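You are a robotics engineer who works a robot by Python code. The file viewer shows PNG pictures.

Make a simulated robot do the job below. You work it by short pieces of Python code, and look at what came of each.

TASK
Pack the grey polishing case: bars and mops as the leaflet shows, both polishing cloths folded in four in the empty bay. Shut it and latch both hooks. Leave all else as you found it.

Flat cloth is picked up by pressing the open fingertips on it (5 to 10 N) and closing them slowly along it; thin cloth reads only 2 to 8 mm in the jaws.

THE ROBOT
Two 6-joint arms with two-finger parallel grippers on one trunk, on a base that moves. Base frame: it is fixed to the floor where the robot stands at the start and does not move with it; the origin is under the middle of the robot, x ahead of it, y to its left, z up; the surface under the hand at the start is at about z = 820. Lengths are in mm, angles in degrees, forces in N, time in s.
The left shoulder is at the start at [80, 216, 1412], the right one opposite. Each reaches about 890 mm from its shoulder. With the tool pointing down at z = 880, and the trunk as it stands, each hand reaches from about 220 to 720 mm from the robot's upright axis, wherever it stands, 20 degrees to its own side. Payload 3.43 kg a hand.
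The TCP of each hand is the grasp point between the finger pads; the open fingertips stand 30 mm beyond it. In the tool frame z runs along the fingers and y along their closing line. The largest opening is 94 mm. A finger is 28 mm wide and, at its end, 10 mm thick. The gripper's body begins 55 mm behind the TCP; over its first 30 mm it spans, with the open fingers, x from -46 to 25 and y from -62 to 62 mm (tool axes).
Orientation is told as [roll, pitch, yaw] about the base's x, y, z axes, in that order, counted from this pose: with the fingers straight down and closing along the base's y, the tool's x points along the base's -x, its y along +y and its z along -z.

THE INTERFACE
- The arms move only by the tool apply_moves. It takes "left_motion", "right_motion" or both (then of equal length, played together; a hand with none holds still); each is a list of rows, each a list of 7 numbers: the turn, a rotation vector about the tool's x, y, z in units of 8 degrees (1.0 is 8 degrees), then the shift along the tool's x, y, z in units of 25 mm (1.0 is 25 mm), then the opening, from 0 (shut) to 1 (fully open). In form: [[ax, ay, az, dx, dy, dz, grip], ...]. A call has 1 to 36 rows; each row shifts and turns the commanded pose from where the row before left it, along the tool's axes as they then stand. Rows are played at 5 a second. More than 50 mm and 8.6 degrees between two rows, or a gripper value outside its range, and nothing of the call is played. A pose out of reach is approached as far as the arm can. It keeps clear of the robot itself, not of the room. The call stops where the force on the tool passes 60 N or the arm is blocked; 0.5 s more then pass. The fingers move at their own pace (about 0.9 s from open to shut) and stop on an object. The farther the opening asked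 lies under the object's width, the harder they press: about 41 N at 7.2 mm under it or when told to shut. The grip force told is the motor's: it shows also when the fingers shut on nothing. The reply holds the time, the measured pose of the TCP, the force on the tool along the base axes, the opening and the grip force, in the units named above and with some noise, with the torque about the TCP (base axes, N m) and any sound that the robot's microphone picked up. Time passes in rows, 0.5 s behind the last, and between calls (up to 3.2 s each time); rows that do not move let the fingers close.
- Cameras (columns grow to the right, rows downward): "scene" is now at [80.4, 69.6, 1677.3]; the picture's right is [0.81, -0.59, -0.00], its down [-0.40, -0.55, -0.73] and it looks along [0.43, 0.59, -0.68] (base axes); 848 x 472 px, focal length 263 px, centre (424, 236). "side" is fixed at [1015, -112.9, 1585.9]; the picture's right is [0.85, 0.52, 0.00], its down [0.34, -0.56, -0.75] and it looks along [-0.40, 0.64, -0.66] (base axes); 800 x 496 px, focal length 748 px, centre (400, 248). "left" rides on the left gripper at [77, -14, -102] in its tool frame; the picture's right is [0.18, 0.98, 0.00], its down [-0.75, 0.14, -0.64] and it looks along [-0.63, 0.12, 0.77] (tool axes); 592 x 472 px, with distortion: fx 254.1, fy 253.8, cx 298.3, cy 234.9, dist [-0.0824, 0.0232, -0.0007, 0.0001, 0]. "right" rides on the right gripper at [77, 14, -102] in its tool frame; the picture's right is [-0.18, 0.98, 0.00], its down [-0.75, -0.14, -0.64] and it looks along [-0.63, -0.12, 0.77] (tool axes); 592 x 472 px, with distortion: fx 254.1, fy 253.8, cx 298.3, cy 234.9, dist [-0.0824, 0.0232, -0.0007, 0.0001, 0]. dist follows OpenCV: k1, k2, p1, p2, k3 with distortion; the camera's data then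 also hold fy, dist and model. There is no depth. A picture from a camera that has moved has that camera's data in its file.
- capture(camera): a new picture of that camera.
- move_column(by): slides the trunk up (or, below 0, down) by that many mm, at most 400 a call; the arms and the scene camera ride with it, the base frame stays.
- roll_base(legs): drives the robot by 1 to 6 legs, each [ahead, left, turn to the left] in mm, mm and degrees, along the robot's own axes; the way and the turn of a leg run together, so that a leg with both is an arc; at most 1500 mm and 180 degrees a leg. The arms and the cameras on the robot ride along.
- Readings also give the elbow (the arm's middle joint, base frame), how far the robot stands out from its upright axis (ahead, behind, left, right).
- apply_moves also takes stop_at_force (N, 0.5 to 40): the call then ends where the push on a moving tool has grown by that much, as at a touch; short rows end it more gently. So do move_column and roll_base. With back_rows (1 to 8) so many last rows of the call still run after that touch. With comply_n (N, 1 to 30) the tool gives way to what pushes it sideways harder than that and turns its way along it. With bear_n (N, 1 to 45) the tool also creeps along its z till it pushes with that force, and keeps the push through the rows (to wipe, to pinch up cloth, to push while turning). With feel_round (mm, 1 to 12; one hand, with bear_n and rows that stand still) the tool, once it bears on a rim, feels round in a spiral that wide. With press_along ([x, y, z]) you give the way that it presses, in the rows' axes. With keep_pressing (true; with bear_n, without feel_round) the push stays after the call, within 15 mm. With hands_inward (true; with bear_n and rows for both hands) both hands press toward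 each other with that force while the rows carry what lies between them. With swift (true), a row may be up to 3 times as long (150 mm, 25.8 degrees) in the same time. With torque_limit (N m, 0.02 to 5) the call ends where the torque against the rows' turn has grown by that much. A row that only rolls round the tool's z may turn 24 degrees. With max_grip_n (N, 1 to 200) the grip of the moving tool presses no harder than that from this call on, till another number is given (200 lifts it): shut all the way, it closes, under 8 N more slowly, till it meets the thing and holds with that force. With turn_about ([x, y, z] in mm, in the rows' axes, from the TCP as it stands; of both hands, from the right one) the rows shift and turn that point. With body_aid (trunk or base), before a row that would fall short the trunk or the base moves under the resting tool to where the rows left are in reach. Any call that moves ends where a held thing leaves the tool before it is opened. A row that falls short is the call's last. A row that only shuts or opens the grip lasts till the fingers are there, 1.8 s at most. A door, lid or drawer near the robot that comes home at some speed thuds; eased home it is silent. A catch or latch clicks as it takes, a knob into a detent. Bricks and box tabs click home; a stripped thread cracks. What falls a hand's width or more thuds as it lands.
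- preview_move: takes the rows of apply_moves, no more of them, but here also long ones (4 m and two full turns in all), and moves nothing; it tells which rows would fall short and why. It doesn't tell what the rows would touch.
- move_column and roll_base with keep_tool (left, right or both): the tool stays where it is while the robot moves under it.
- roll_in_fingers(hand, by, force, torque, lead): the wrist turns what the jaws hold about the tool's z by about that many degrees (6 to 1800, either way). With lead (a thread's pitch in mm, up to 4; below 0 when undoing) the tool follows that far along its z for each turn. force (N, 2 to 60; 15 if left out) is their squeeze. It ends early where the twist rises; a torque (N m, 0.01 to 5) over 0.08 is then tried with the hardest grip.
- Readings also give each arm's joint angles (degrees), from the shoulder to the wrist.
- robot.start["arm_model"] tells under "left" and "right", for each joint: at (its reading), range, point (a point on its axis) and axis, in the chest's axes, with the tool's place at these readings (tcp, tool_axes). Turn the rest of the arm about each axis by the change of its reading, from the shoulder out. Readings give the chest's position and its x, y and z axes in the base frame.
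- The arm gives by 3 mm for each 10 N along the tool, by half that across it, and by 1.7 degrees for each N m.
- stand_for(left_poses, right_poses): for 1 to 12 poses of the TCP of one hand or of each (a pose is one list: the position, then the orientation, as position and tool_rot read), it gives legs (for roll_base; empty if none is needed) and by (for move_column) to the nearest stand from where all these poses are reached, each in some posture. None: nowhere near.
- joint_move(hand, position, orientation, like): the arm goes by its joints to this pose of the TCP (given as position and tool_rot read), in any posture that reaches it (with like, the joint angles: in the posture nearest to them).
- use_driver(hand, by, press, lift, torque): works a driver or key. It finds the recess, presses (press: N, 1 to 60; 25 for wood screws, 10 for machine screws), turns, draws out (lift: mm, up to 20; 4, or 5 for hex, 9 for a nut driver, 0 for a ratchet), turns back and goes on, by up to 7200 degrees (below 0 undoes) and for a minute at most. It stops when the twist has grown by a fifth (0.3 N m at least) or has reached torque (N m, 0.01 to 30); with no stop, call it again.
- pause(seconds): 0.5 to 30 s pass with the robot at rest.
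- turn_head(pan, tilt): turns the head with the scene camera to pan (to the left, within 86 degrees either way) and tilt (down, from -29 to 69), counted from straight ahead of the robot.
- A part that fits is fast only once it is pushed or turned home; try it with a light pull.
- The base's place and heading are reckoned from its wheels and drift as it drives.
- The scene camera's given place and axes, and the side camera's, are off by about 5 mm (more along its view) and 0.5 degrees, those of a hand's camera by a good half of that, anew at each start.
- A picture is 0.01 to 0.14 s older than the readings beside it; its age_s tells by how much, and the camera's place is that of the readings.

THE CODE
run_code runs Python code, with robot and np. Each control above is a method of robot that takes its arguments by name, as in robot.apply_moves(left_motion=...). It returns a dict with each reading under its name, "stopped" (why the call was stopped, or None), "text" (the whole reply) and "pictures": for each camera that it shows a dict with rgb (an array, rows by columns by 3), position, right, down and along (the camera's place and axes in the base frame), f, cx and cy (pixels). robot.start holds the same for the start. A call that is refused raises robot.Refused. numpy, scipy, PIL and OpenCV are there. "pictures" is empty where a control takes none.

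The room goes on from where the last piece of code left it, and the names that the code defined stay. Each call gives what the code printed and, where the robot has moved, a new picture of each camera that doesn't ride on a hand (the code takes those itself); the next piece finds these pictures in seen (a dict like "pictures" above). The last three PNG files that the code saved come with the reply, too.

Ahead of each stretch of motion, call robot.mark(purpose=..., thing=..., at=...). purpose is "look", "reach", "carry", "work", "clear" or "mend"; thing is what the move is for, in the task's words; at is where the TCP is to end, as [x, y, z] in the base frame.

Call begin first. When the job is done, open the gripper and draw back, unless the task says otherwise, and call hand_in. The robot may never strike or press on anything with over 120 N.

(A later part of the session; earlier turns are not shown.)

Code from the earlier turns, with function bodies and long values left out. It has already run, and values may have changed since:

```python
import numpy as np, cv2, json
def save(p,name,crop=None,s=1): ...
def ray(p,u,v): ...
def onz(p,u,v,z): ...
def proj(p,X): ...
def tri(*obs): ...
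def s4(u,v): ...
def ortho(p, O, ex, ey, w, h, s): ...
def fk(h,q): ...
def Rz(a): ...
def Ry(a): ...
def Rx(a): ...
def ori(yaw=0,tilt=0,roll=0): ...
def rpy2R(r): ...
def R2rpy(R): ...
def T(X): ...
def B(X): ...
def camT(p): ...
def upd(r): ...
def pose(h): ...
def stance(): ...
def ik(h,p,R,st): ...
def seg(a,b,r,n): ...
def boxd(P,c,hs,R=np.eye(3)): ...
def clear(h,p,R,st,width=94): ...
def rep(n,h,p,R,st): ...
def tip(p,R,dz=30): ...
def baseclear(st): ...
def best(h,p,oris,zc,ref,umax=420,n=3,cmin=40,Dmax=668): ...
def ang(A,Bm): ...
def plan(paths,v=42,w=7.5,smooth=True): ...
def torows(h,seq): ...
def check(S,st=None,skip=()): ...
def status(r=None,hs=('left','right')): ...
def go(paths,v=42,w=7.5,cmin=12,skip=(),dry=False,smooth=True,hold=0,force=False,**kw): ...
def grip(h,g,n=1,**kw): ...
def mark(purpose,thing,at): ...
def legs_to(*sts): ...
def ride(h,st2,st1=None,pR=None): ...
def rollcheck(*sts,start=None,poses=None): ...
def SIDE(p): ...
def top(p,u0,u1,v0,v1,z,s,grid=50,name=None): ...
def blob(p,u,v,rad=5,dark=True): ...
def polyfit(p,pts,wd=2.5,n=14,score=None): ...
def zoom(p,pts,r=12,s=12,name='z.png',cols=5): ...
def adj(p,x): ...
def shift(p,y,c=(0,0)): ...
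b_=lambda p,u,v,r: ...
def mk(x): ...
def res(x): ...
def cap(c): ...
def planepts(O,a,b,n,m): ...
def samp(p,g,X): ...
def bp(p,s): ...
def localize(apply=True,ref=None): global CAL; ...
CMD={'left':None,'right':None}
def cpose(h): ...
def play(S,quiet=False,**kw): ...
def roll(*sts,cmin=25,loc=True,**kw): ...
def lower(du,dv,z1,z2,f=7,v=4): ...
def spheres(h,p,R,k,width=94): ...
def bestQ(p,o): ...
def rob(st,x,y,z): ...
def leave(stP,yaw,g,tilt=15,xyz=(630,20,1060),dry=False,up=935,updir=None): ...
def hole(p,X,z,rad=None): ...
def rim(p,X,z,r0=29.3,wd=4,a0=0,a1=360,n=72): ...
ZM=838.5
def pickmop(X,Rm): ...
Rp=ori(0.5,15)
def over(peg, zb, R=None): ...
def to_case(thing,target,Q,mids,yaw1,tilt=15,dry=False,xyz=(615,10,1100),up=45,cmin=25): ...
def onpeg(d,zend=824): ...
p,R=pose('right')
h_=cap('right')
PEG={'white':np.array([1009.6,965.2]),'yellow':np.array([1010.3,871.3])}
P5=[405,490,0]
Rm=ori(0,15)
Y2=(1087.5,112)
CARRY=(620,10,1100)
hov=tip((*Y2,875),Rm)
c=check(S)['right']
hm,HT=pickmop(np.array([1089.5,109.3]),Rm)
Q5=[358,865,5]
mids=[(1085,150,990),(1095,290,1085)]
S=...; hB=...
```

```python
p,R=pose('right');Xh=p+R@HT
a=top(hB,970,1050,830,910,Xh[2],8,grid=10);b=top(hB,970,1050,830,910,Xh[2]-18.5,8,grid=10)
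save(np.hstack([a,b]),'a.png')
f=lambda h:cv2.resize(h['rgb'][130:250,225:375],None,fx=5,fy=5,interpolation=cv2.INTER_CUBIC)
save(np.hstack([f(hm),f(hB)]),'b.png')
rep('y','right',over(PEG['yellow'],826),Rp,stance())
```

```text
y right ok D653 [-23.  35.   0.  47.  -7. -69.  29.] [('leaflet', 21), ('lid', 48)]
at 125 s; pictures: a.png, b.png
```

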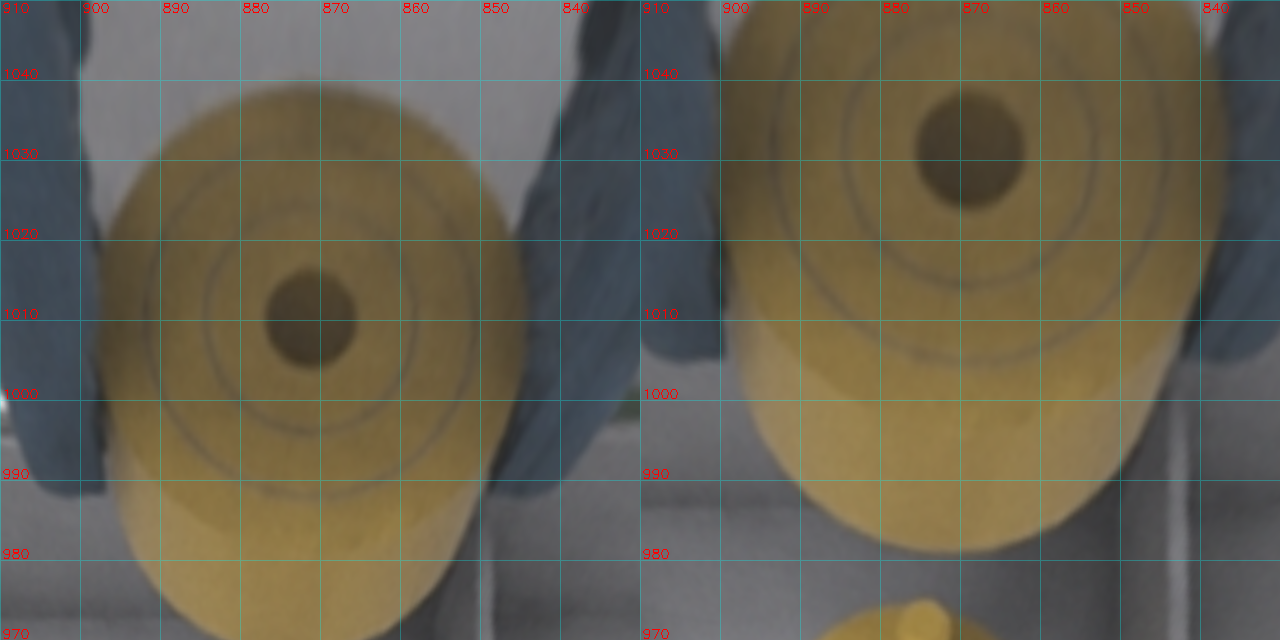

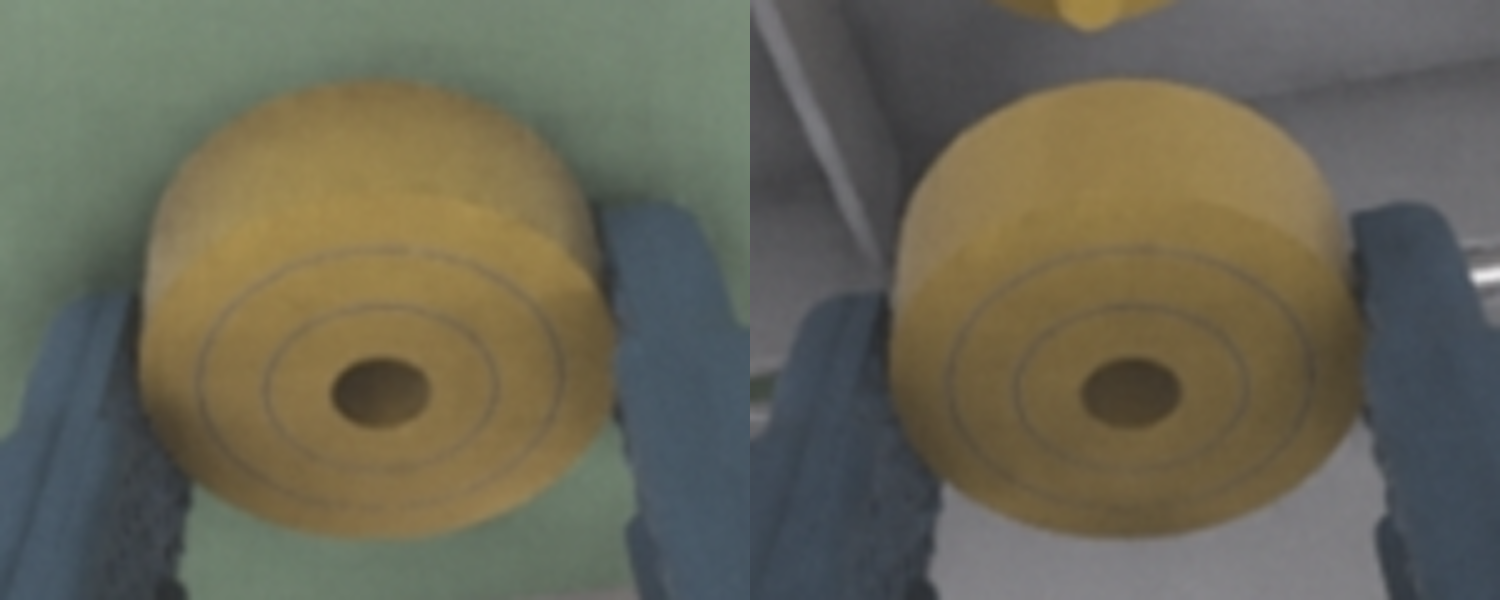

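```python
r=onpeg((-.8,-1.1),zend=825)
p,R=pose('right');print('underside at',(p+R@HT)[2]-18.5)
h_=cap('right');save(h_,'a.png',(150,80,450,300),4)
```

```text
right [999.9 868.8 861.4] [  0.2 -15.1   0.4] w 52.9 g 18.2 F [0.2 0.5 2.8]
t 129.3 stopped None stance [ 364.3  825.5    4.1 1411.5]
  > right joints allow a turn about the tool's z of: [140.0, -200.0]
  > stops so far: 1
underside at 826.0870819142972
at 129 s; pictures: scene, side, a.png
```

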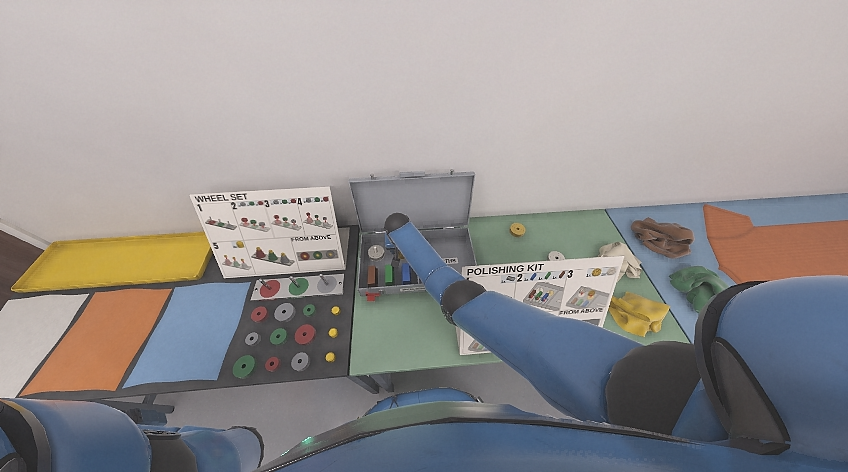

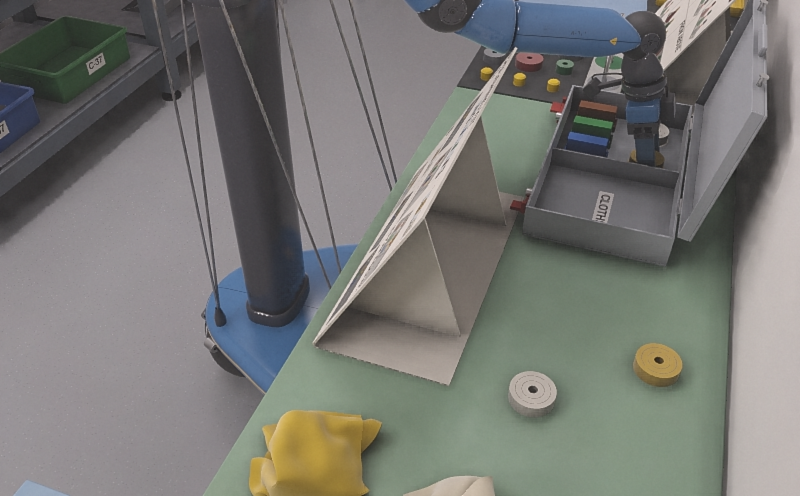

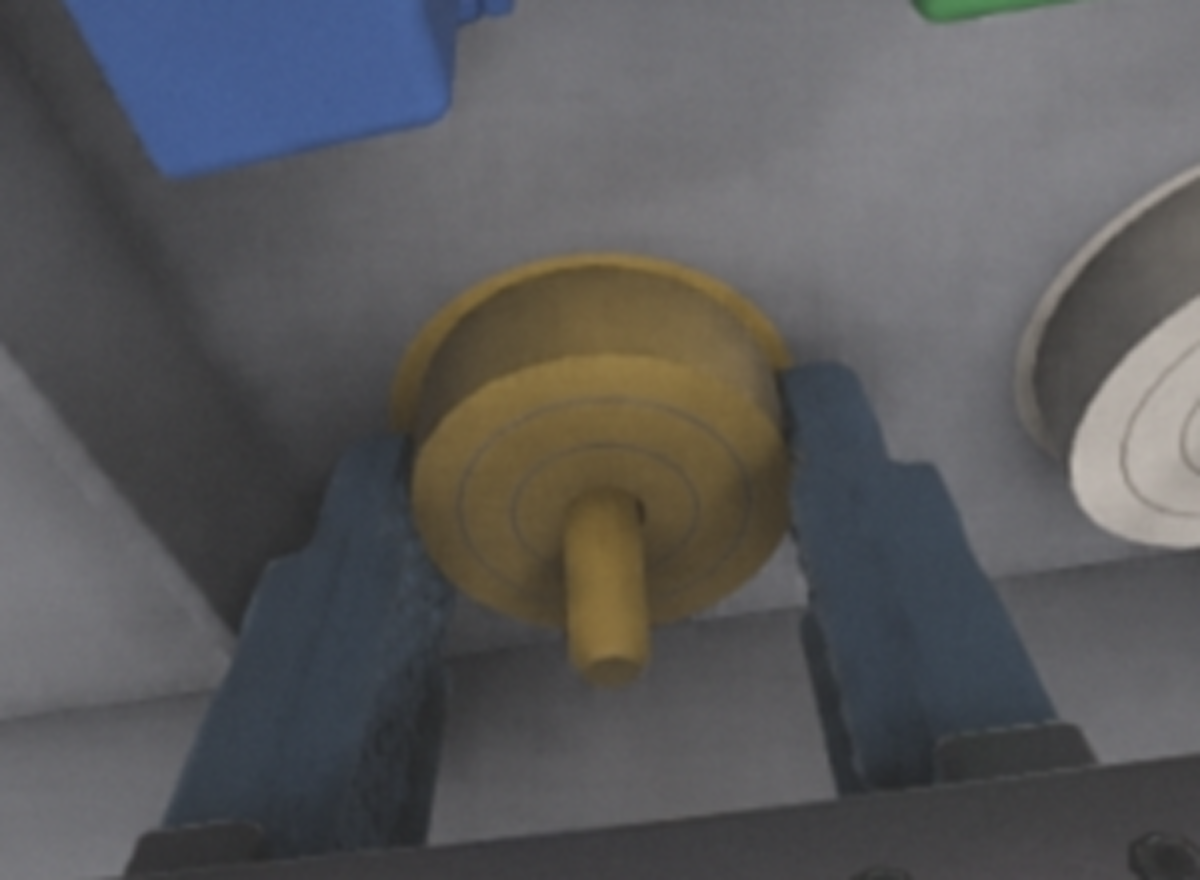

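```python
print(baseclear(stance()))
Y1=(1074.5,414);out=[]
for u in range(400,481,20):
    for v in range(340,520,20):
      for a in range(0,31,5):
        st=[u,v,a,1500]
        if baseclear(st)<35: continue
        for o in [(0,10),(20,10),(20,15),(45,15)]:
            R=ori(*o);k=ik('right',tip((*Y1,826),R),R,st)
            if k is None or not k['ok'] or k['D']>672: continue
            k=clear('right',tip((*Y1,826),R),R,st);out.append((round(min(k['c'].values())),st,o,round(k['D']),round(baseclear(st))))
for o in sorted(out,reverse=True)[:14]: print(o)
```

```text
15.458138317793669
(47, [480, 360, 10, 1500], (0, 10), 672, 40)
(43, [480, 360, 10, 1500], (20, 10), 668, 40)
(43, [460, 360, 15, 1500], (0, 10), 670, 54)
(43, [420, 340, 25, 1500], (20, 10), 671, 56)
(40, [480, 400, 5, 1500], (20, 10), 670, 69)
(40, [460, 400, 10, 1500], (0, 10), 671, 82)
(40, [460, 360, 15, 1500], (20, 10), 667, 54)
(40, [440, 360, 20, 1500], (0, 10), 668, 68)
(40, [400, 340, 30, 1500], (20, 10), 671, 53)
(37, [480, 380, 10, 1500], (0, 10), 665, 59)
(37, [460, 400, 10, 1500], (20, 10), 669, 82)
(37, [460, 360, 10, 1500], (45, 15), 672, 43)
(37, [460, 340, 20, 1500], (0, 10), 662, 43)
(37, [440, 400, 15, 1500], (0, 10), 670, 97)
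at 129 s; pictures: none, as the robot has not moved
```

```python
def column(by):
    r=upd(robot.move_column(by=by));CMD['left']=CMD['right']=None;status(r);return r
P6=[460,380,12];Rm=ori(10,10)
mark("clear","yellow mop",cpose('right')[0]+[0,0,88])
grip('right',.68)
column(88)
mark("reach","second yellow mop",tip((*Y1,826),Rm))
st=stance();pc=rob(st,590,-20,1085);Rc=ori(2,10)
S=plan({'right':[(pc,Rc,.8)]});print(check(S),rollcheck([368,700,5],P6,poses={'right':(pc,Rc)}),ride('right',P6,pR=(pc,Rc))[0])
```

```text
right [1000.2  869.   859.8] [  0.1 -15.1   0.4] w 64.0 g 0.1 F [0.9 1.1 0.8]
t 130.1 stopped None stance [ 364.7  825.5    4.1 1411.4]
  > right joints allow a turn about the tool's z of: [140.0, -200.0]
  > stops so far: 1
left [ 494.2 1463.9 1038. ] [-0.1 -0.1 38.8] w 94.0 g 0.1 F [-0.6  0.1  1.5]
right [999.4 868.8 947.6] [  0.2 -15.1   0.4] w 64.0 g 0.1 F [ 1.8  0.5 -0.7]
t 131.7 stopped None stance [ 364.4  825.4    4.1 1499.8]
  > stops so far: 1
{'right': {'rows': 6, 'clear': (58, 'lid', 0), 'D': 646, 'bad': []}} {'base': 15, 'left': (231, 'leaflet'), 'right': (64, 'leaflet')} [1041.3  483.1 1085. ]
at 132 s; pictures: scene, side
```

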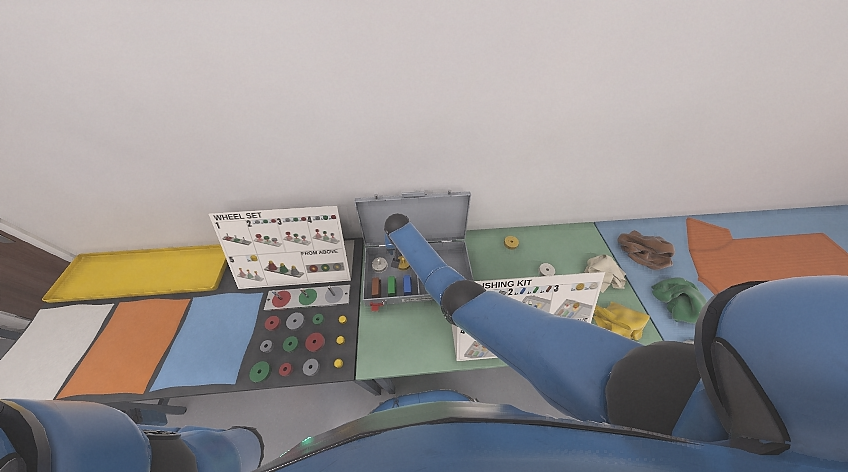

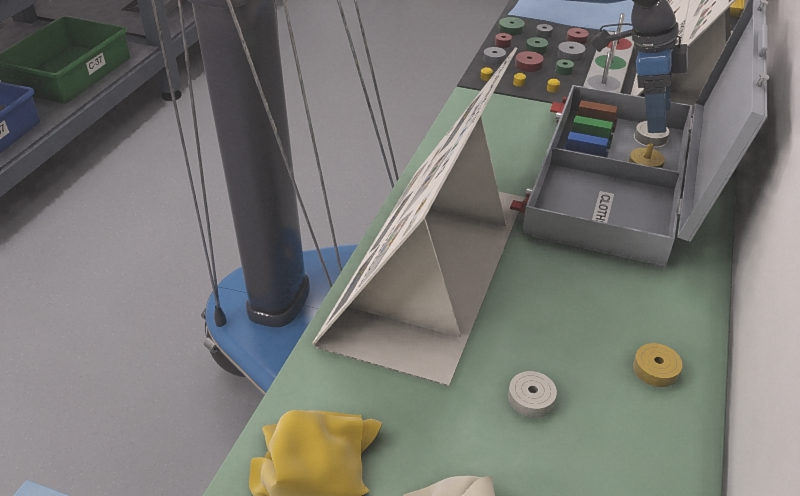

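```python
pc=rob(st,605,-30,1065);S=plan({'right':[(pc,Rc,.8)]});print(check(S))
assert rollcheck([360,700,5],P6,poses={'right':(pc,Rc)})['right'][0]>40
play(S,quiet=True)
r=roll([360,700,5],P6)
hov=tip((*Y1,875),Rm);rep('y1','right',tip((*Y1,826),Rm),Rm,stance())
S=go({'right':[(hov+[0,8,70],Rm,.8),(hov,Rm,.8)]},v=36,dry=True)
c=check(S)['right']
if not c['bad'] and c['clear'][0]>=25:
    play(S);hb=cap('right');top(hb,1020,1140,350,470,ZM,8,grid=10,name='a.png');x,n=rim(hb,hole(hb,Y1,ZM),ZM);print(x,n)
```

```text
{'right': {'rows': 5, 'clear': (57, 'lid', 0), 'D': 646, 'bad': []}}
rollcheck {'base': 15, 'left': (231, 'leaflet'), 'right': (57, 'lid')}
drift [-1.98, 6.49, -0.4] corr 0.91
left [ 504.6 1028.4 1036.9] [-0.2 -0.1 46.4] w 94.0 g 0.0 F [-0.9 -0.1  2.2]
right [1059.4  471.3 1065.7] [-0.2 -9.9  9.6] w 74.9 g 0.1 F [ 1.  -1.  -0.4]
t 136.5 stopped None stance [ 460.3  379.2   11.7 1499.9]
  > stops so far: 1
y1 right ok D671 [-15.  32.   0.  35.  -3. -58.  18.] [('leaflet', 42), ('wall', 54)]
check {'right': {'rows': 7, 'clear': (31, 'leaflet', 5), 'D': 640, 'bad': []}}
right [1070.5  410.8  904.1] [ -0.1 -10.2  10.1] w 74.9 g 0.2 F [ 0.1 -0.6  1.2]
t 138.4 stopped None stance [ 461.3  376.2   11.6 1499.9]
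  > right joints allow a turn about the tool's z of: [150.0, -190.0]
  > stops so far: 1
[1080.2  409.8   29.2] 68
at 138 s; pictures: scene, side, a.png
```

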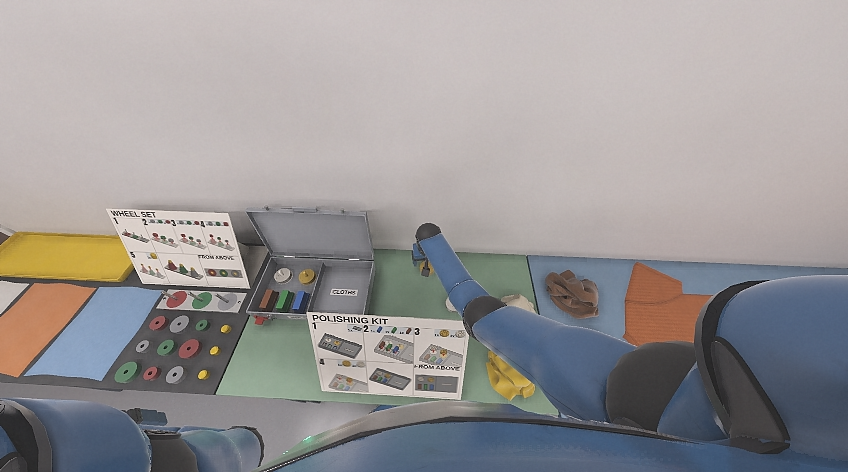

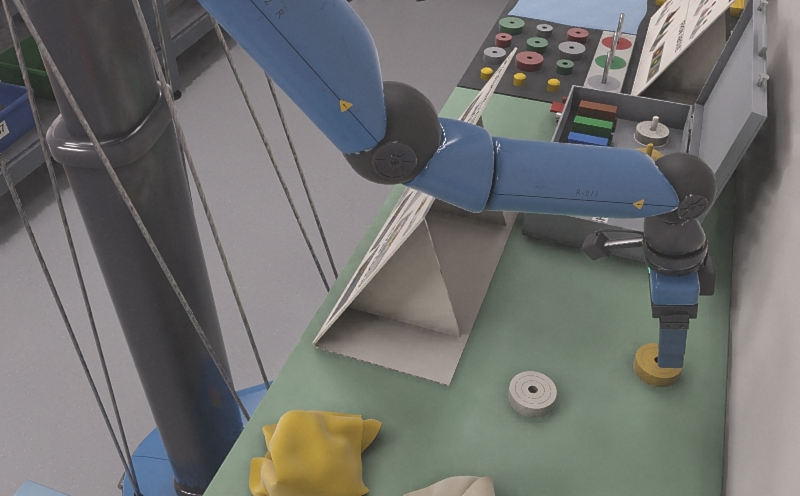

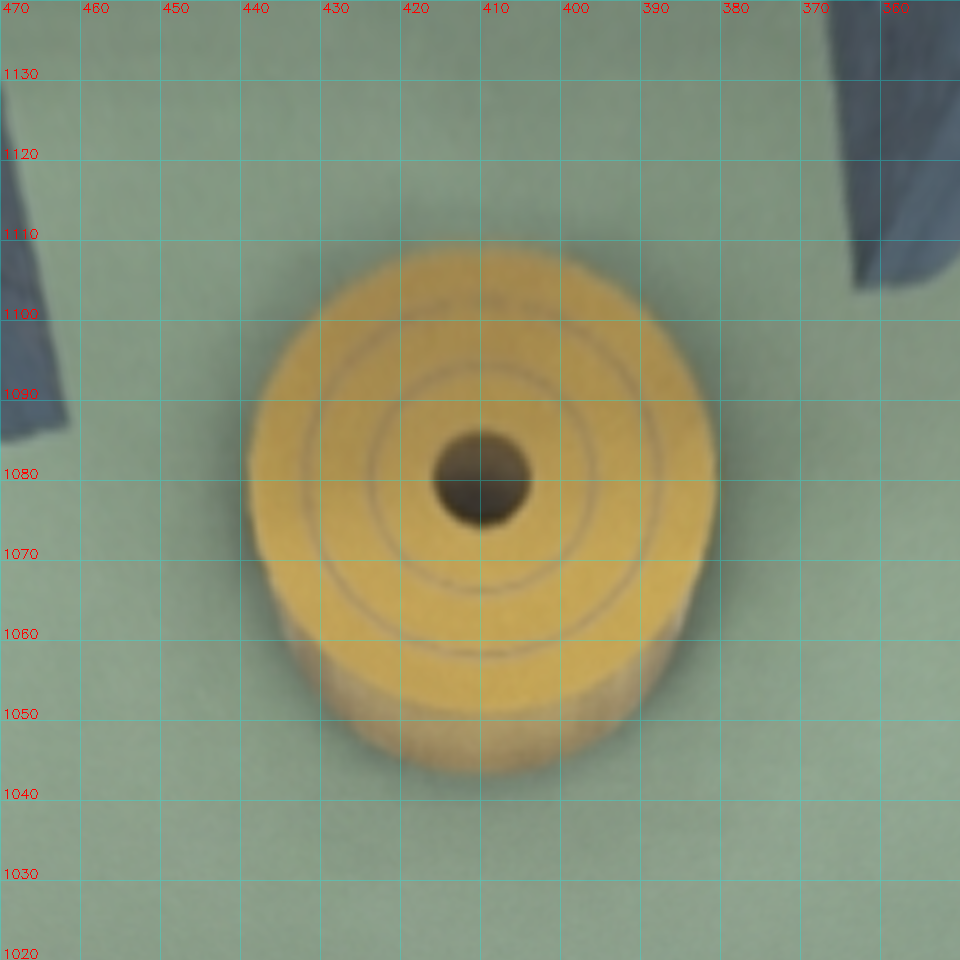

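```python
def pickmop(X,Rm,f=13):
    c,_=cpose('right');p,_=pose('right');o=c-p;o[2]=0
    t=tip((X[0],X[1],826),Rm)+o+Rm[:,2]*[1,1,0]*3.5
    go({'right':[(t,Rm,.78)]},v=20,quiet=True)
    grip('right',0,max_grip_n=f)
    h=cap('right');Xh=hole(h,X,ZM);c,n=rim(h,Xh,ZM,r0=6,wd=2,n=36);print(Xh,c,n)
    p,R=pose('right');H=R.T@(np.array([c[0],c[1],ZM])-p);print('hole in tool',H)
    return h,H
hm,HT=pickmop(np.array([1077.5,409.5]),Rm)
Rp=ori(.5,10);Q6=[346,862,5]
rep('y','right',over(PEG['yellow'],845),Rp,Q6+[1411]);print(baseclear(Q6))
c,R=cpose('right');st=stance();pc=rob(st,610,-30,1065);Rc=ori(.5+st[2]-5,10)
S=plan({'right':[(c+[0,0,45],R,0),(c+[3,20,130],R,0),(pc,Rc,0)]});ck=check(S)['right'];rc=rollcheck([365,680,6],Q6,poses={'right':(pc,Rc)});print(ck,rc)
if ck['clear'][0]>=25 and rc['right'][0]>35 and rc['base']>22:
    mark("carry","second yellow mop",over(PEG['yellow'],845));play(S,quiet=True);roll([365,680,6],Q6)
    t=over(PEG['yellow'],930);k=clear('right',t,Rp,np.r_[stance()[:3],1411]);print(k['c'],k['D'])
    if min(k['c'].values())>25:
        go({'right':[(t+[0,0,88],Rp,0)]},v=36,quiet=True);column(-88)
        hB=cap('right');save(hB,'a.png',(150,30,450,300),3)
```

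```text
right [1072.8  409.9  854.9] [  0.2 -10.2  10.1] w 54.0 g 11.3 F [0.8 0.2 0.1]
t 142.4 stopped None stance [ 461.1  376.    11.6 1499.9]
  > right joints allow a turn about the tool's z of: [150.0, -190.0]
  > stops so far: 1
[1079.3  412.   838.5] [1080.4  412.2    5.9] 35
hole in tool [-4.8  0.8 17.5]
y right ok D655 [-17.  38.   0.  46.  -4. -75.  23.] [('leaflet', 36), ('lid', 42)]
32.824811806095624
{'rows': 8, 'clear': (35, 'leaflet', 1), 'D': 667, 'bad': []} {'base': 33, 'left': (228, 'leaflet'), 'right': (57, 'lid')}
rollcheck {'base': 33, 'left': (228, 'leaflet'), 'right': (56, 'lid')}
drift [1.81, -1.88, -0.07] corr 0.72
left [ 471.4 1493.9 1040. ] [ 0.  -0.2 39.4] w 94.0 g 0.1 F [-1.2 -0.5  0.1]
right [ 958.9  871.3 1064.5] [ 0.3 -9.8  0.1] w 54.0 g 11.1 F [1.  0.3 0.5]
t 148.6 stopped None stance [ 347.9  852.9    4.6 1499.9]
  > stops so far: 1
{'leaflet': 42.28205418948086, 'leafsup': 166.40639770603707, 'wall': 128.82964607776444, 'lid': 54.76129382567443, 'leaflet2': 146.52086204816183} 619.2035273773779
left [ 470.4 1497.5  951. ] [-0.1 -0.1 39.4] w 94.0 g 0.0 F [ 0.2 -0.9  2.3]
right [1002.4  872.6  965.3] [  0.1 -10.2   0.7] w 54.0 g 11.4 F [ 1.4 -0.9 -0.9]
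t 152.1 stopped None stance [ 347.5  857.3    4.6 1412.3]
  > stops so far: 1
at 152 s; pictures: scene, side, a.png
```

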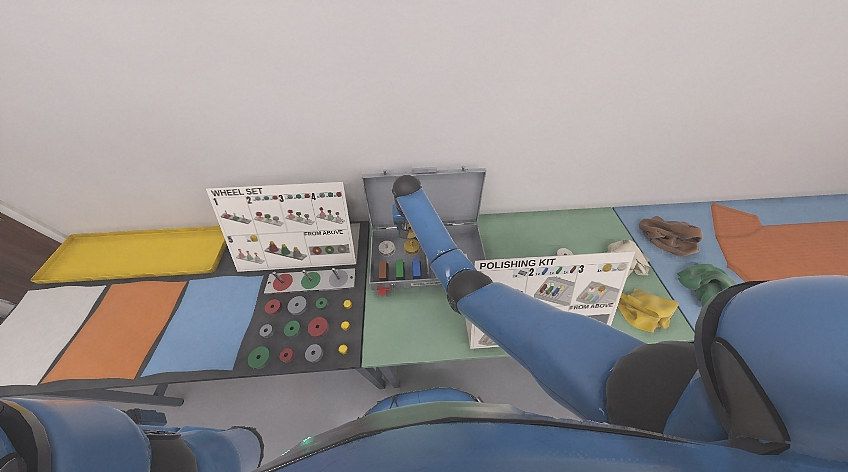

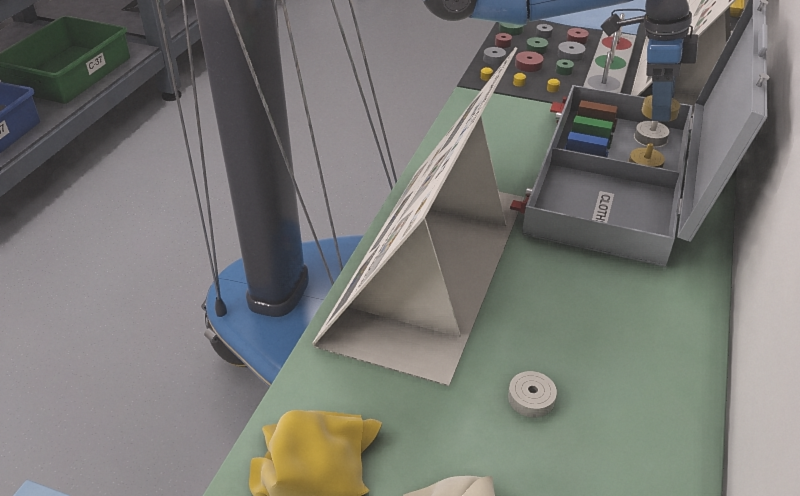

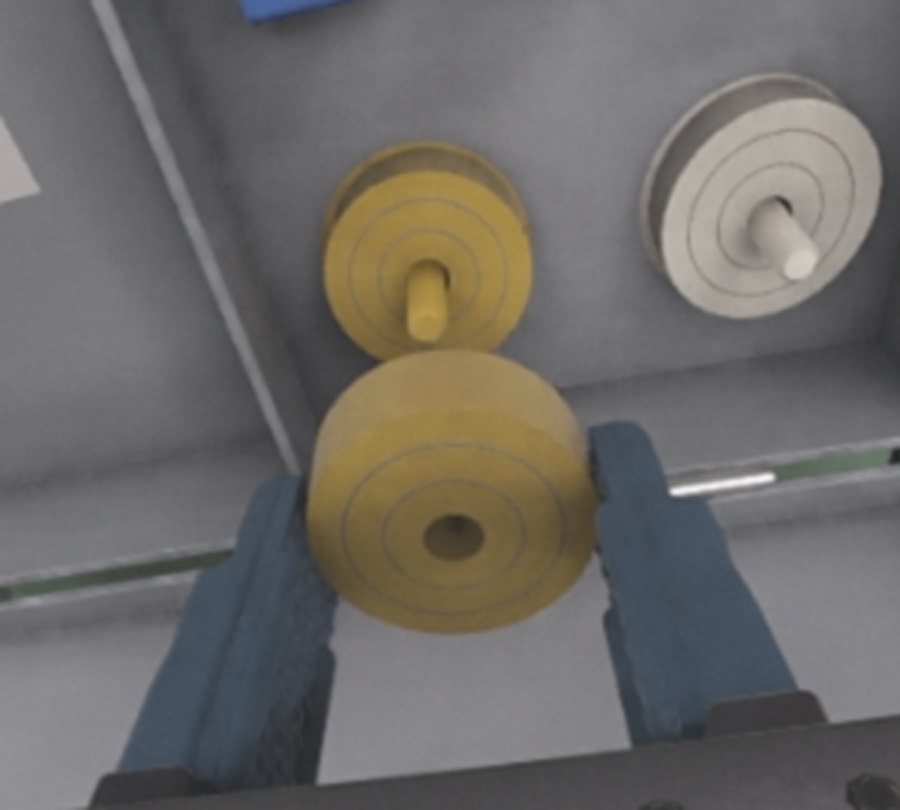

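```python
def pegoff2(h,k):
    c,n=rim(h,PEG[k],828,r0=31,wd=3,a0=130,a1=230);c2,n2=rim(h,PEG[k],846,r0=29.3,wd=3,a0=60,a1=300)
    p,R=pose('right');Xh=p+R@HT;a,m=rim(h,Xh,Xh[2],r0=6,wd=2.5,n=36)
    print('disc',c,n,'mop',c2,n2,'hole',a,m);return c,c2,a
c1,c2,a=pegoff2(hB,'yellow');print(rim(hB,PEG['white'],846,r0=29.3,wd=3))
save(np.hstack([top(hB,970,1050,830,910,z,8,grid=10) for z in(828,872)]),'a.png')
```

```text
disc [1010.9  869.6   31.8] 47 mop [1008.7  871.1   28.9] 72 hole [1010.   873.9    5.9] 36
(array([1007.8,  964.9,   29. ]), 71)
at 152 s; pictures: a.png
```

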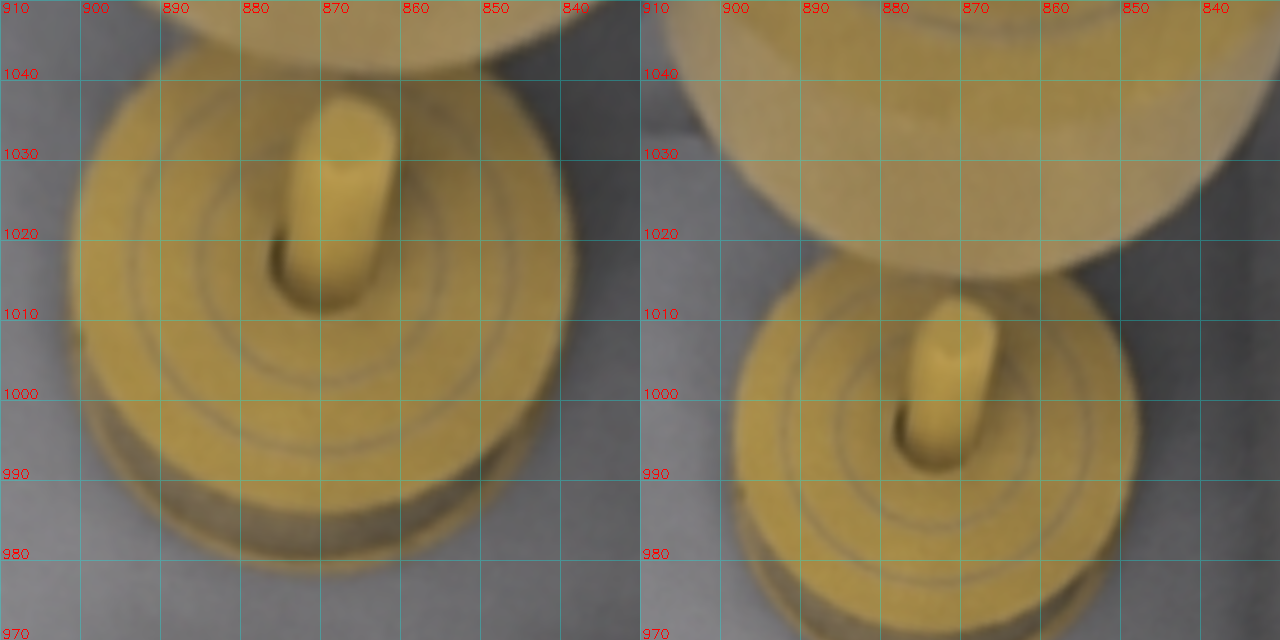

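```python
def onpeg(d,zend):
    c,R=cpose('right');p,_=pose('right');dz=c[2]-((p+R@HT)[2]-18.5)
    go({'right':[((c[0]+d[0],c[1]+d[1],dz+879),R,0)]},v=20,quiet=True)
    r=go({'right':[((c[0]+d[0],c[1]+d[1],dz+zend),R,0)]},v=5,stop_at_force=6)
    p,R=pose('right');print('underside at',(p+R@HT)[2]-18.5)
    h_=cap('right');save(h_,'a.png',(150,80,450,300),3);return r
r=onpeg((-.6,-3.5),843.5)
```

```text
right [1001.7  869.   878.7] [  0.1 -10.2   0.7] w 54.0 g 11.3 F [-0.3  0.8  2.3]
t 155.8 stopped None stance [ 347.2  857.6    4.6 1412.4]
  > right joints allow a turn about the tool's z of: [150.0, -190.0]
  > stops so far: 1
underside at 843.798515953146
at 156 s; pictures: scene, side, a.png
```

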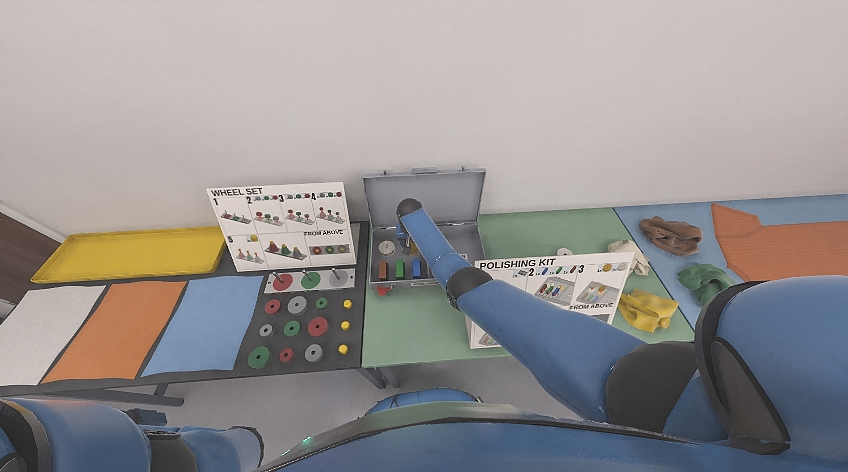

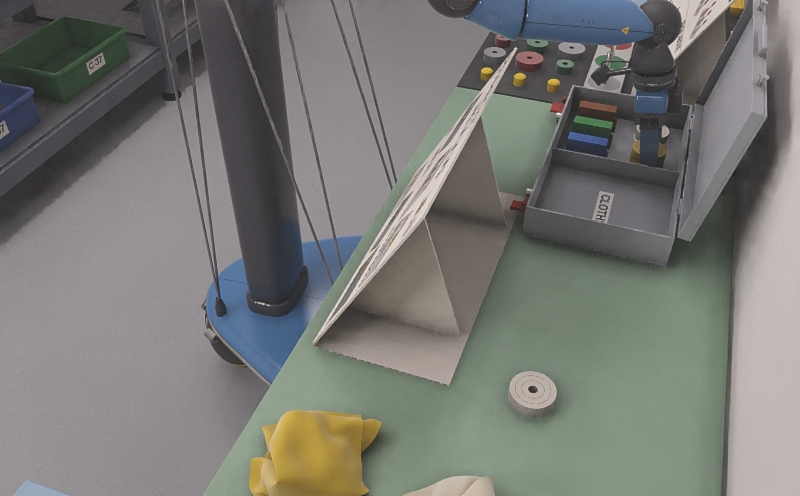

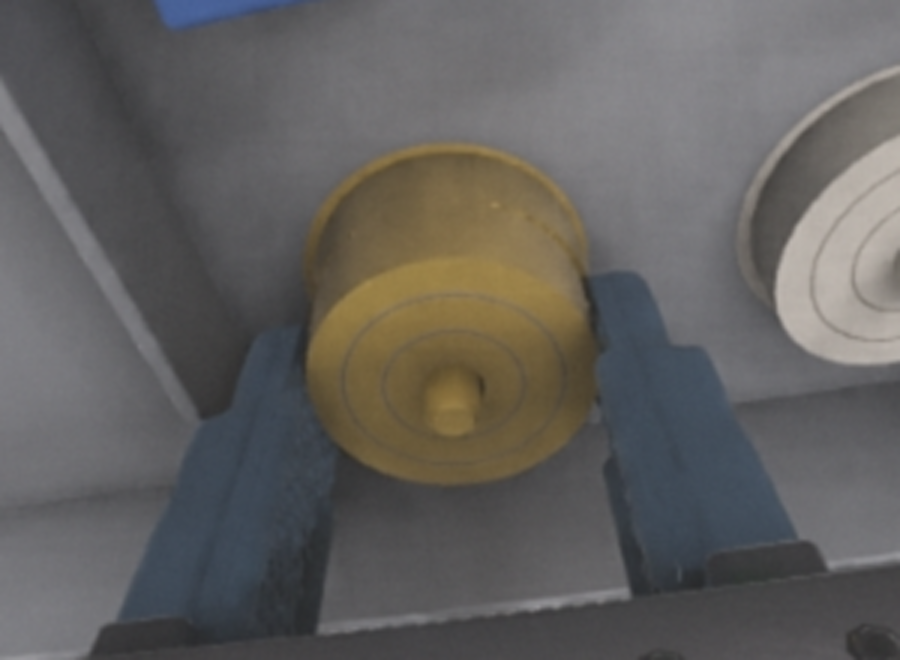

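```python
W1=(932,307);out=[]
for u in range(340,481,20):
    for v in range(320,460,20):
      for a in range(-10,21,5):
        st=[u,v,a,1412]
        if baseclear(st)<38: continue
        for o in [(70,15),(90,15),(90,20)]:
            R=ori(*o);k=ik('right',tip((*W1,826),R),R,st)
            if k is None or not k['ok'] or k['D']>668: continue
            k=clear('right',tip((*W1,826),R),R,st);out.append((round(min(k['c'].values())),st,o,round(k['D']),round(baseclear(st))))
for o in sorted(out,reverse=True)[:6]: print(o)
print([o for o in sorted(out,reverse=True) if o[2]==(90,15)][:8])
```

```text
(60, [400, 320, -10, 1412], (90, 20), 626, 38)
(59, [380, 320, 5, 1412], (90, 20), 594, 41)
(59, [380, 320, 0, 1412], (90, 20), 610, 43)
(59, [380, 320, -5, 1412], (90, 20), 626, 48)
(58, [380, 320, 10, 1412], (90, 20), 579, 43)
(58, [380, 320, -10, 1412], (90, 20), 642, 39)
[(45, [400, 320, -10, 1412], (90, 15), 627, 38), (45, [380, 320, 10, 1412], (90, 15), 579, 43), (45, [380, 320, 5, 1412], (90, 15), 594, 41), (45, [380, 320, 0, 1412], (90, 15), 610, 43), (44, [380, 320, -5, 1412], (90, 15), 626, 48), (43, [440, 340, 15, 1412], (90, 15), 517, 40), (43, [400, 320, 20, 1412], (90, 15), 535, 45), (43, [380, 320, 15, 1412], (90, 15), 564, 47)]
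at 156 s; pictures: none, as the robot has not moved
```

```python
P7=[388,345,0];Rm=ori(90,20);CARRY=(630,10,1100)
rep('w1','right',tip((*W1,827),Rm),Rm,P7+[1412]);print(baseclear(P7))
assert leave([345,700,3],65,.8,tilt=18,xyz=CARRY,dry=True,up=945)
mark("clear","second yellow mop",rob(stance(),*CARRY))
grip('right',.68)
leave([345,700,3],65,.8,tilt=18,xyz=CARRY,up=945)
mark("reach","second white mop",tip((*W1,827),Rm))
r=roll(P7)
hov=tip((*W1,875),Rm)
for wp in [(985,270,1000),(1000,280,1020),(960,270,990)]:
    print(wp,check(plan({'right':[(wp,Rm,.8),(hov,Rm,.8)]})))
```

```text
w1 right ok D598 [-12.  20.   0.  71.  20. -86. -79.] [('leaflet', 53), ('leafsup', 82)]
54.47553556441861
{'rows': 13, 'clear': (34, 'leaflet', 0), 'D': 651, 'bad': []} {'base': 31, 'left': (384, 'leaflet'), 'right': (47, 'leaflet')}
right [1000.7  869.4  877.2] [ -0.4 -10.2   0.8] w 64.0 g 0.1 F [0.7 0.3 0.6]
t 156.5 stopped None stance [ 347.6  857.5    4.6 1412.3]
  > right joints allow a turn about the tool's z of: [150.0, -190.0]
  > stops so far: 1
{'rows': 13, 'clear': (34, 'leaflet', 0), 'D': 651, 'bad': []} {'base': 31, 'left': (384, 'leaflet'), 'right': (47, 'leaflet')}
rollcheck {'base': 30, 'left': (187, 'leaflet'), 'right': (42, 'leaflet')}
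drift [-2.91, 8.27, -0.21] corr 0.92
left [563.2 971.5 950.9] [ 0.  -0.1 34.7] w 94.0 g 0.1 F [-0.4 -1.5  1.8]
right [1020.1  355.  1099.5] [  0.4 -17.7  60. ] w 76.0 g 0.0 F [-0.8  1.1  1. ]
t 162.8 stopped None stance [ 389.1  343.1    0.  1412.3]
  > stops so far: 1
(985, 270, 1000) {'right': {'rows': 9, 'clear': (50, 'leaflet', 8), 'D': 570, 'bad': []}}
(1000, 280, 1020) {'right': {'rows': 10, 'clear': (50, 'leaflet', 9), 'D': 570, 'bad': []}}
(960, 270, 990) {'right': {'rows': 9, 'clear': (50, 'leaflet', 8), 'D': 570, 'bad': []}}
at 163 s; pictures: scene, side
```

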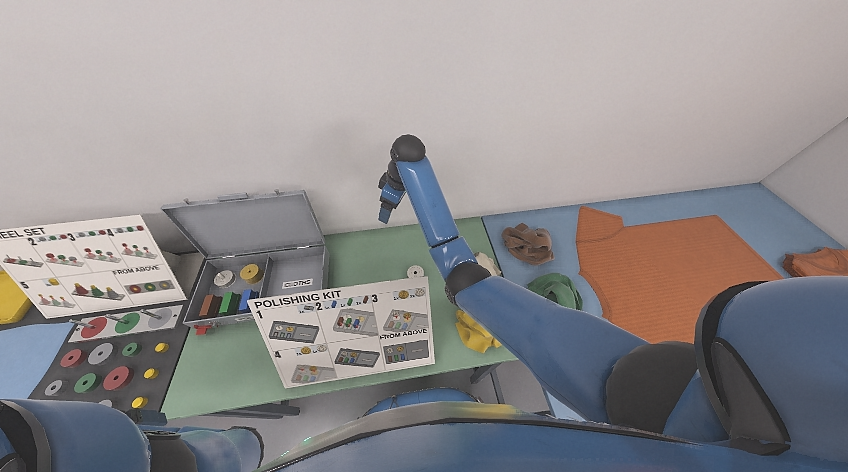

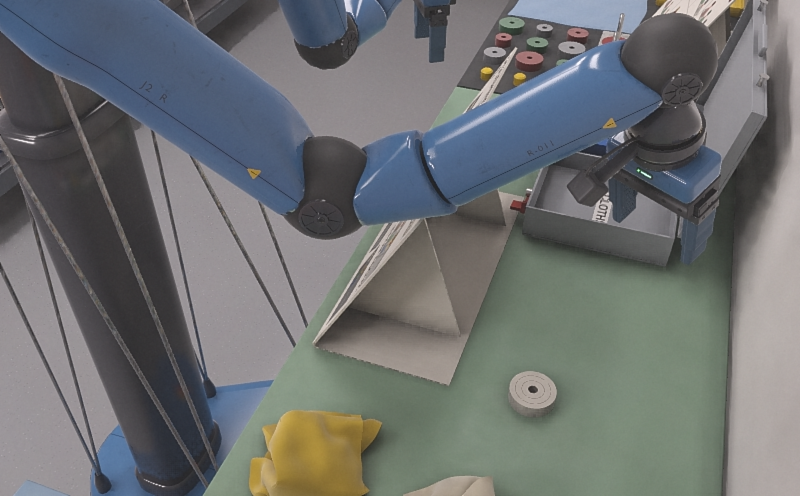

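```python
play(plan({'right':[((965,290,990),Rm,.8),(hov,Rm,.8)]}))
hb=cap('right');x,n=rim(hb,hole(hb,W1,ZM),ZM);print(x,n)
assert n>55 and np.linalg.norm(x[:2]-W1)<9
def pickmop(X,Rm,f=13,zt=826):
    c,_=cpose('right');p,_=pose('right');o=c-p;o[2]=0
    t=tip((X[0],X[1],zt),Rm)+o+Rm[:,2]*[1,1,0]*3.5
    go({'right':[(t,Rm,.78)]},v=20,quiet=True)
    grip('right',0,max_grip_n=f)
    h=cap('right');Xh=hole(h,X,ZM);c,n=rim(h,Xh,ZM,r0=6,wd=2,n=36);print(Xh,c,n)
    p,R=pose('right');H=R.T@(np.array([c[0],c[1],ZM])-p);print('hole in tool',H)
    return h,H
hm,HT=pickmop(x[:2]+[0,-2],Rm,f=16,zt=827)
save(hm,'a.png',(150,80,450,300),3)
Rp=ori(.5,20);Q7=[380,785,18]
rep('w','right',over(PEG['white'],845),Rp,Q7+[1412])
for mids in ([(975,290,1010)],[(990,300,1030)]):
    print(to_case("",None,Q7,mids,25,tilt=20,dry=True,xyz=(635,10,1105)))
```

```text
right [931.6 298.  903.4] [  0.1 -20.1  89.8] w 76.0 g 0.2 F [-0.1 -2.   2.2]
t 165.1 stopped None stance [ 389.   344.6    0.  1412.3]
  > right joints allow a turn about the tool's z of: [240.0, -90.0]
  > stops so far: 1
[932.5 309.2  29.3] 65
right [933.1 298.  855. ] [ -0.1 -20.1  89.9] w 56.6 g 14.4 F [ 1.  -0.7  1.5]
t 168.0 stopped None stance [ 389.   344.5    0.  1412.3]
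  > right joints allow a turn about the tool's z of: [250.0, -90.0]
  > stops so far: 1
[933.5 308.9 838.5] [934.2 309.8   6.1] 34
hole in tool [-5.4 -1.  19.6]
w right ok D640 [-24.  33.   0.  54. -14. -72.  44.] [('lid', 47), ('leaflet2', 51)]
{'rows': 15, 'clear': (31, 'leaflet', 11), 'D': 592, 'bad': []} {'base': 39, 'left': (186, 'leaflet'), 'right': (36, 'leaflet')}
True
{'rows': 15, 'clear': (34, 'leaflet', 11), 'D': 592, 'bad': []} {'base': 39, 'left': (186, 'leaflet'), 'right': (36, 'leaflet')}
True
at 168 s; pictures: scene, side, a.png
```

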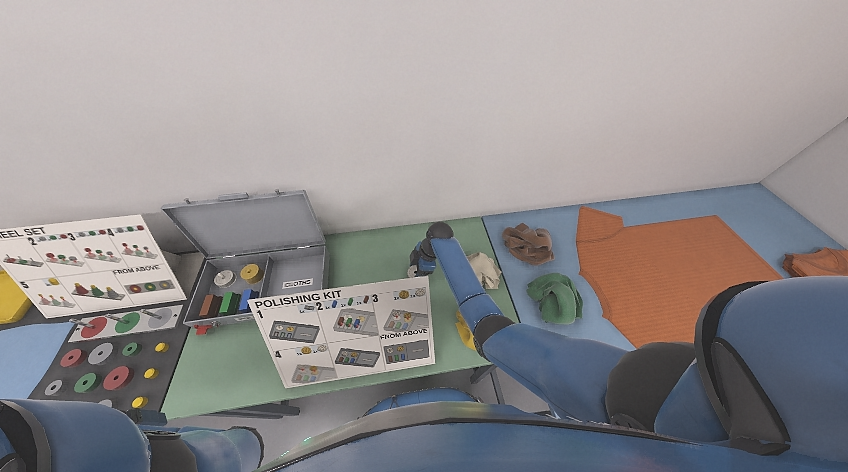

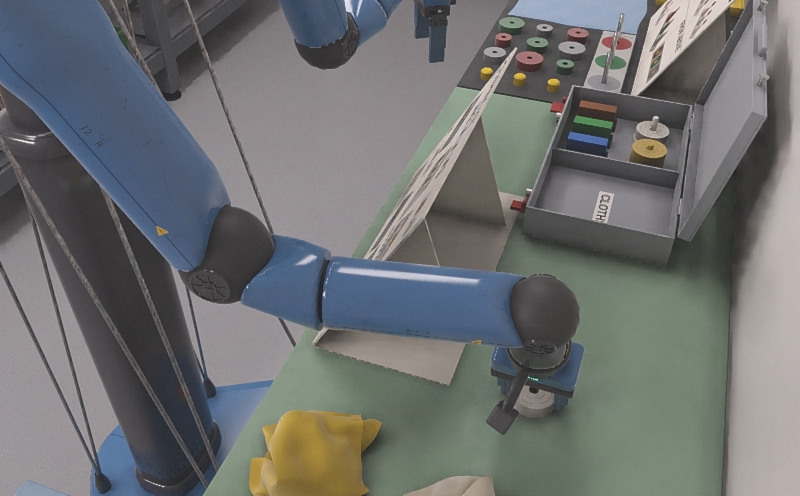

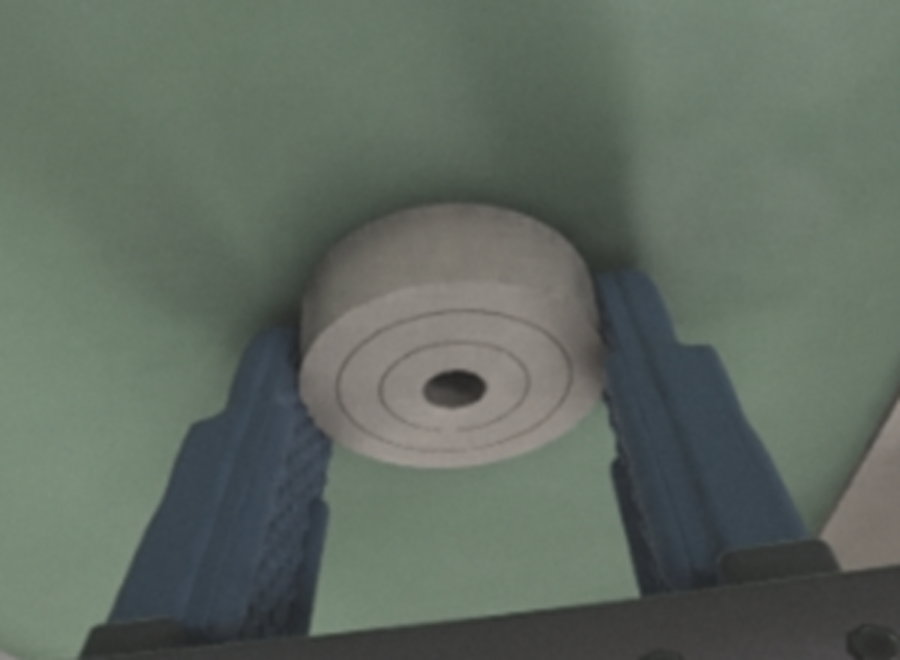

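```python
to_case("second white mop",over(PEG['white'],845),Q7,[(995,300,1035)],25,tilt=20,xyz=(640,10,1110))
S=go({'right':[(over(PEG['white'],932),Rp,0)]},v=36,dry=True)
if check(S)['right']['clear'][0]>=25:
    play(S);hB=cap('right');c1,c2,a=pegoff2(hB,'white')
    save(np.hstack([top(hB,970,1050,925,1005,z,8,grid=10) for z in(828,872)]),'a.png')
```

```text
{'rows': 15, 'clear': (37, 'leaflet', 10), 'D': 592, 'bad': []} {'base': 39, 'left': (186, 'leaflet'), 'right': (40, 'leaflet')}
rollcheck {'base': 39, 'left': (186, 'leaflet'), 'right': (41, 'leaflet')}
drift [-0.51, -0.92, -0.55] corr 0.66
left [ 343.5 1445.8  949.6] [-0.1 -0.1 53.1] w 94.0 g 0.2 F [ 0.6 -1.1  0.9]
right [ 979.6 1007.6 1110.1] [  0.  -19.9  25.6] w 56.6 g 14.1 F [ 1.3 -0.1  0.1]
t 175.0 stopped None stance [ 375.6  795.5   18.4 1412.3]
  > stops so far: 1
check {'right': {'rows': 7, 'clear': (56, 'lid', 6), 'D': 594, 'bad': []}}
right [998.1 965.  967.3] [ -0.1 -19.9   0.8] w 56.6 g 14.6 F [ 1.  -0.6  1.3]
t 177.1 stopped None stance [ 376.1  794.3   18.4 1412.3]
  > right joints allow a turn about the tool's z of: [130.0, -210.0]
  > stops so far: 1
disc [1009.2  965.    31. ] 53 mop [1008.5  965.5   29.1] 71 hole [1011.1  966.2    6.2] 35
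at 177 s; pictures: scene, side, a.png
```

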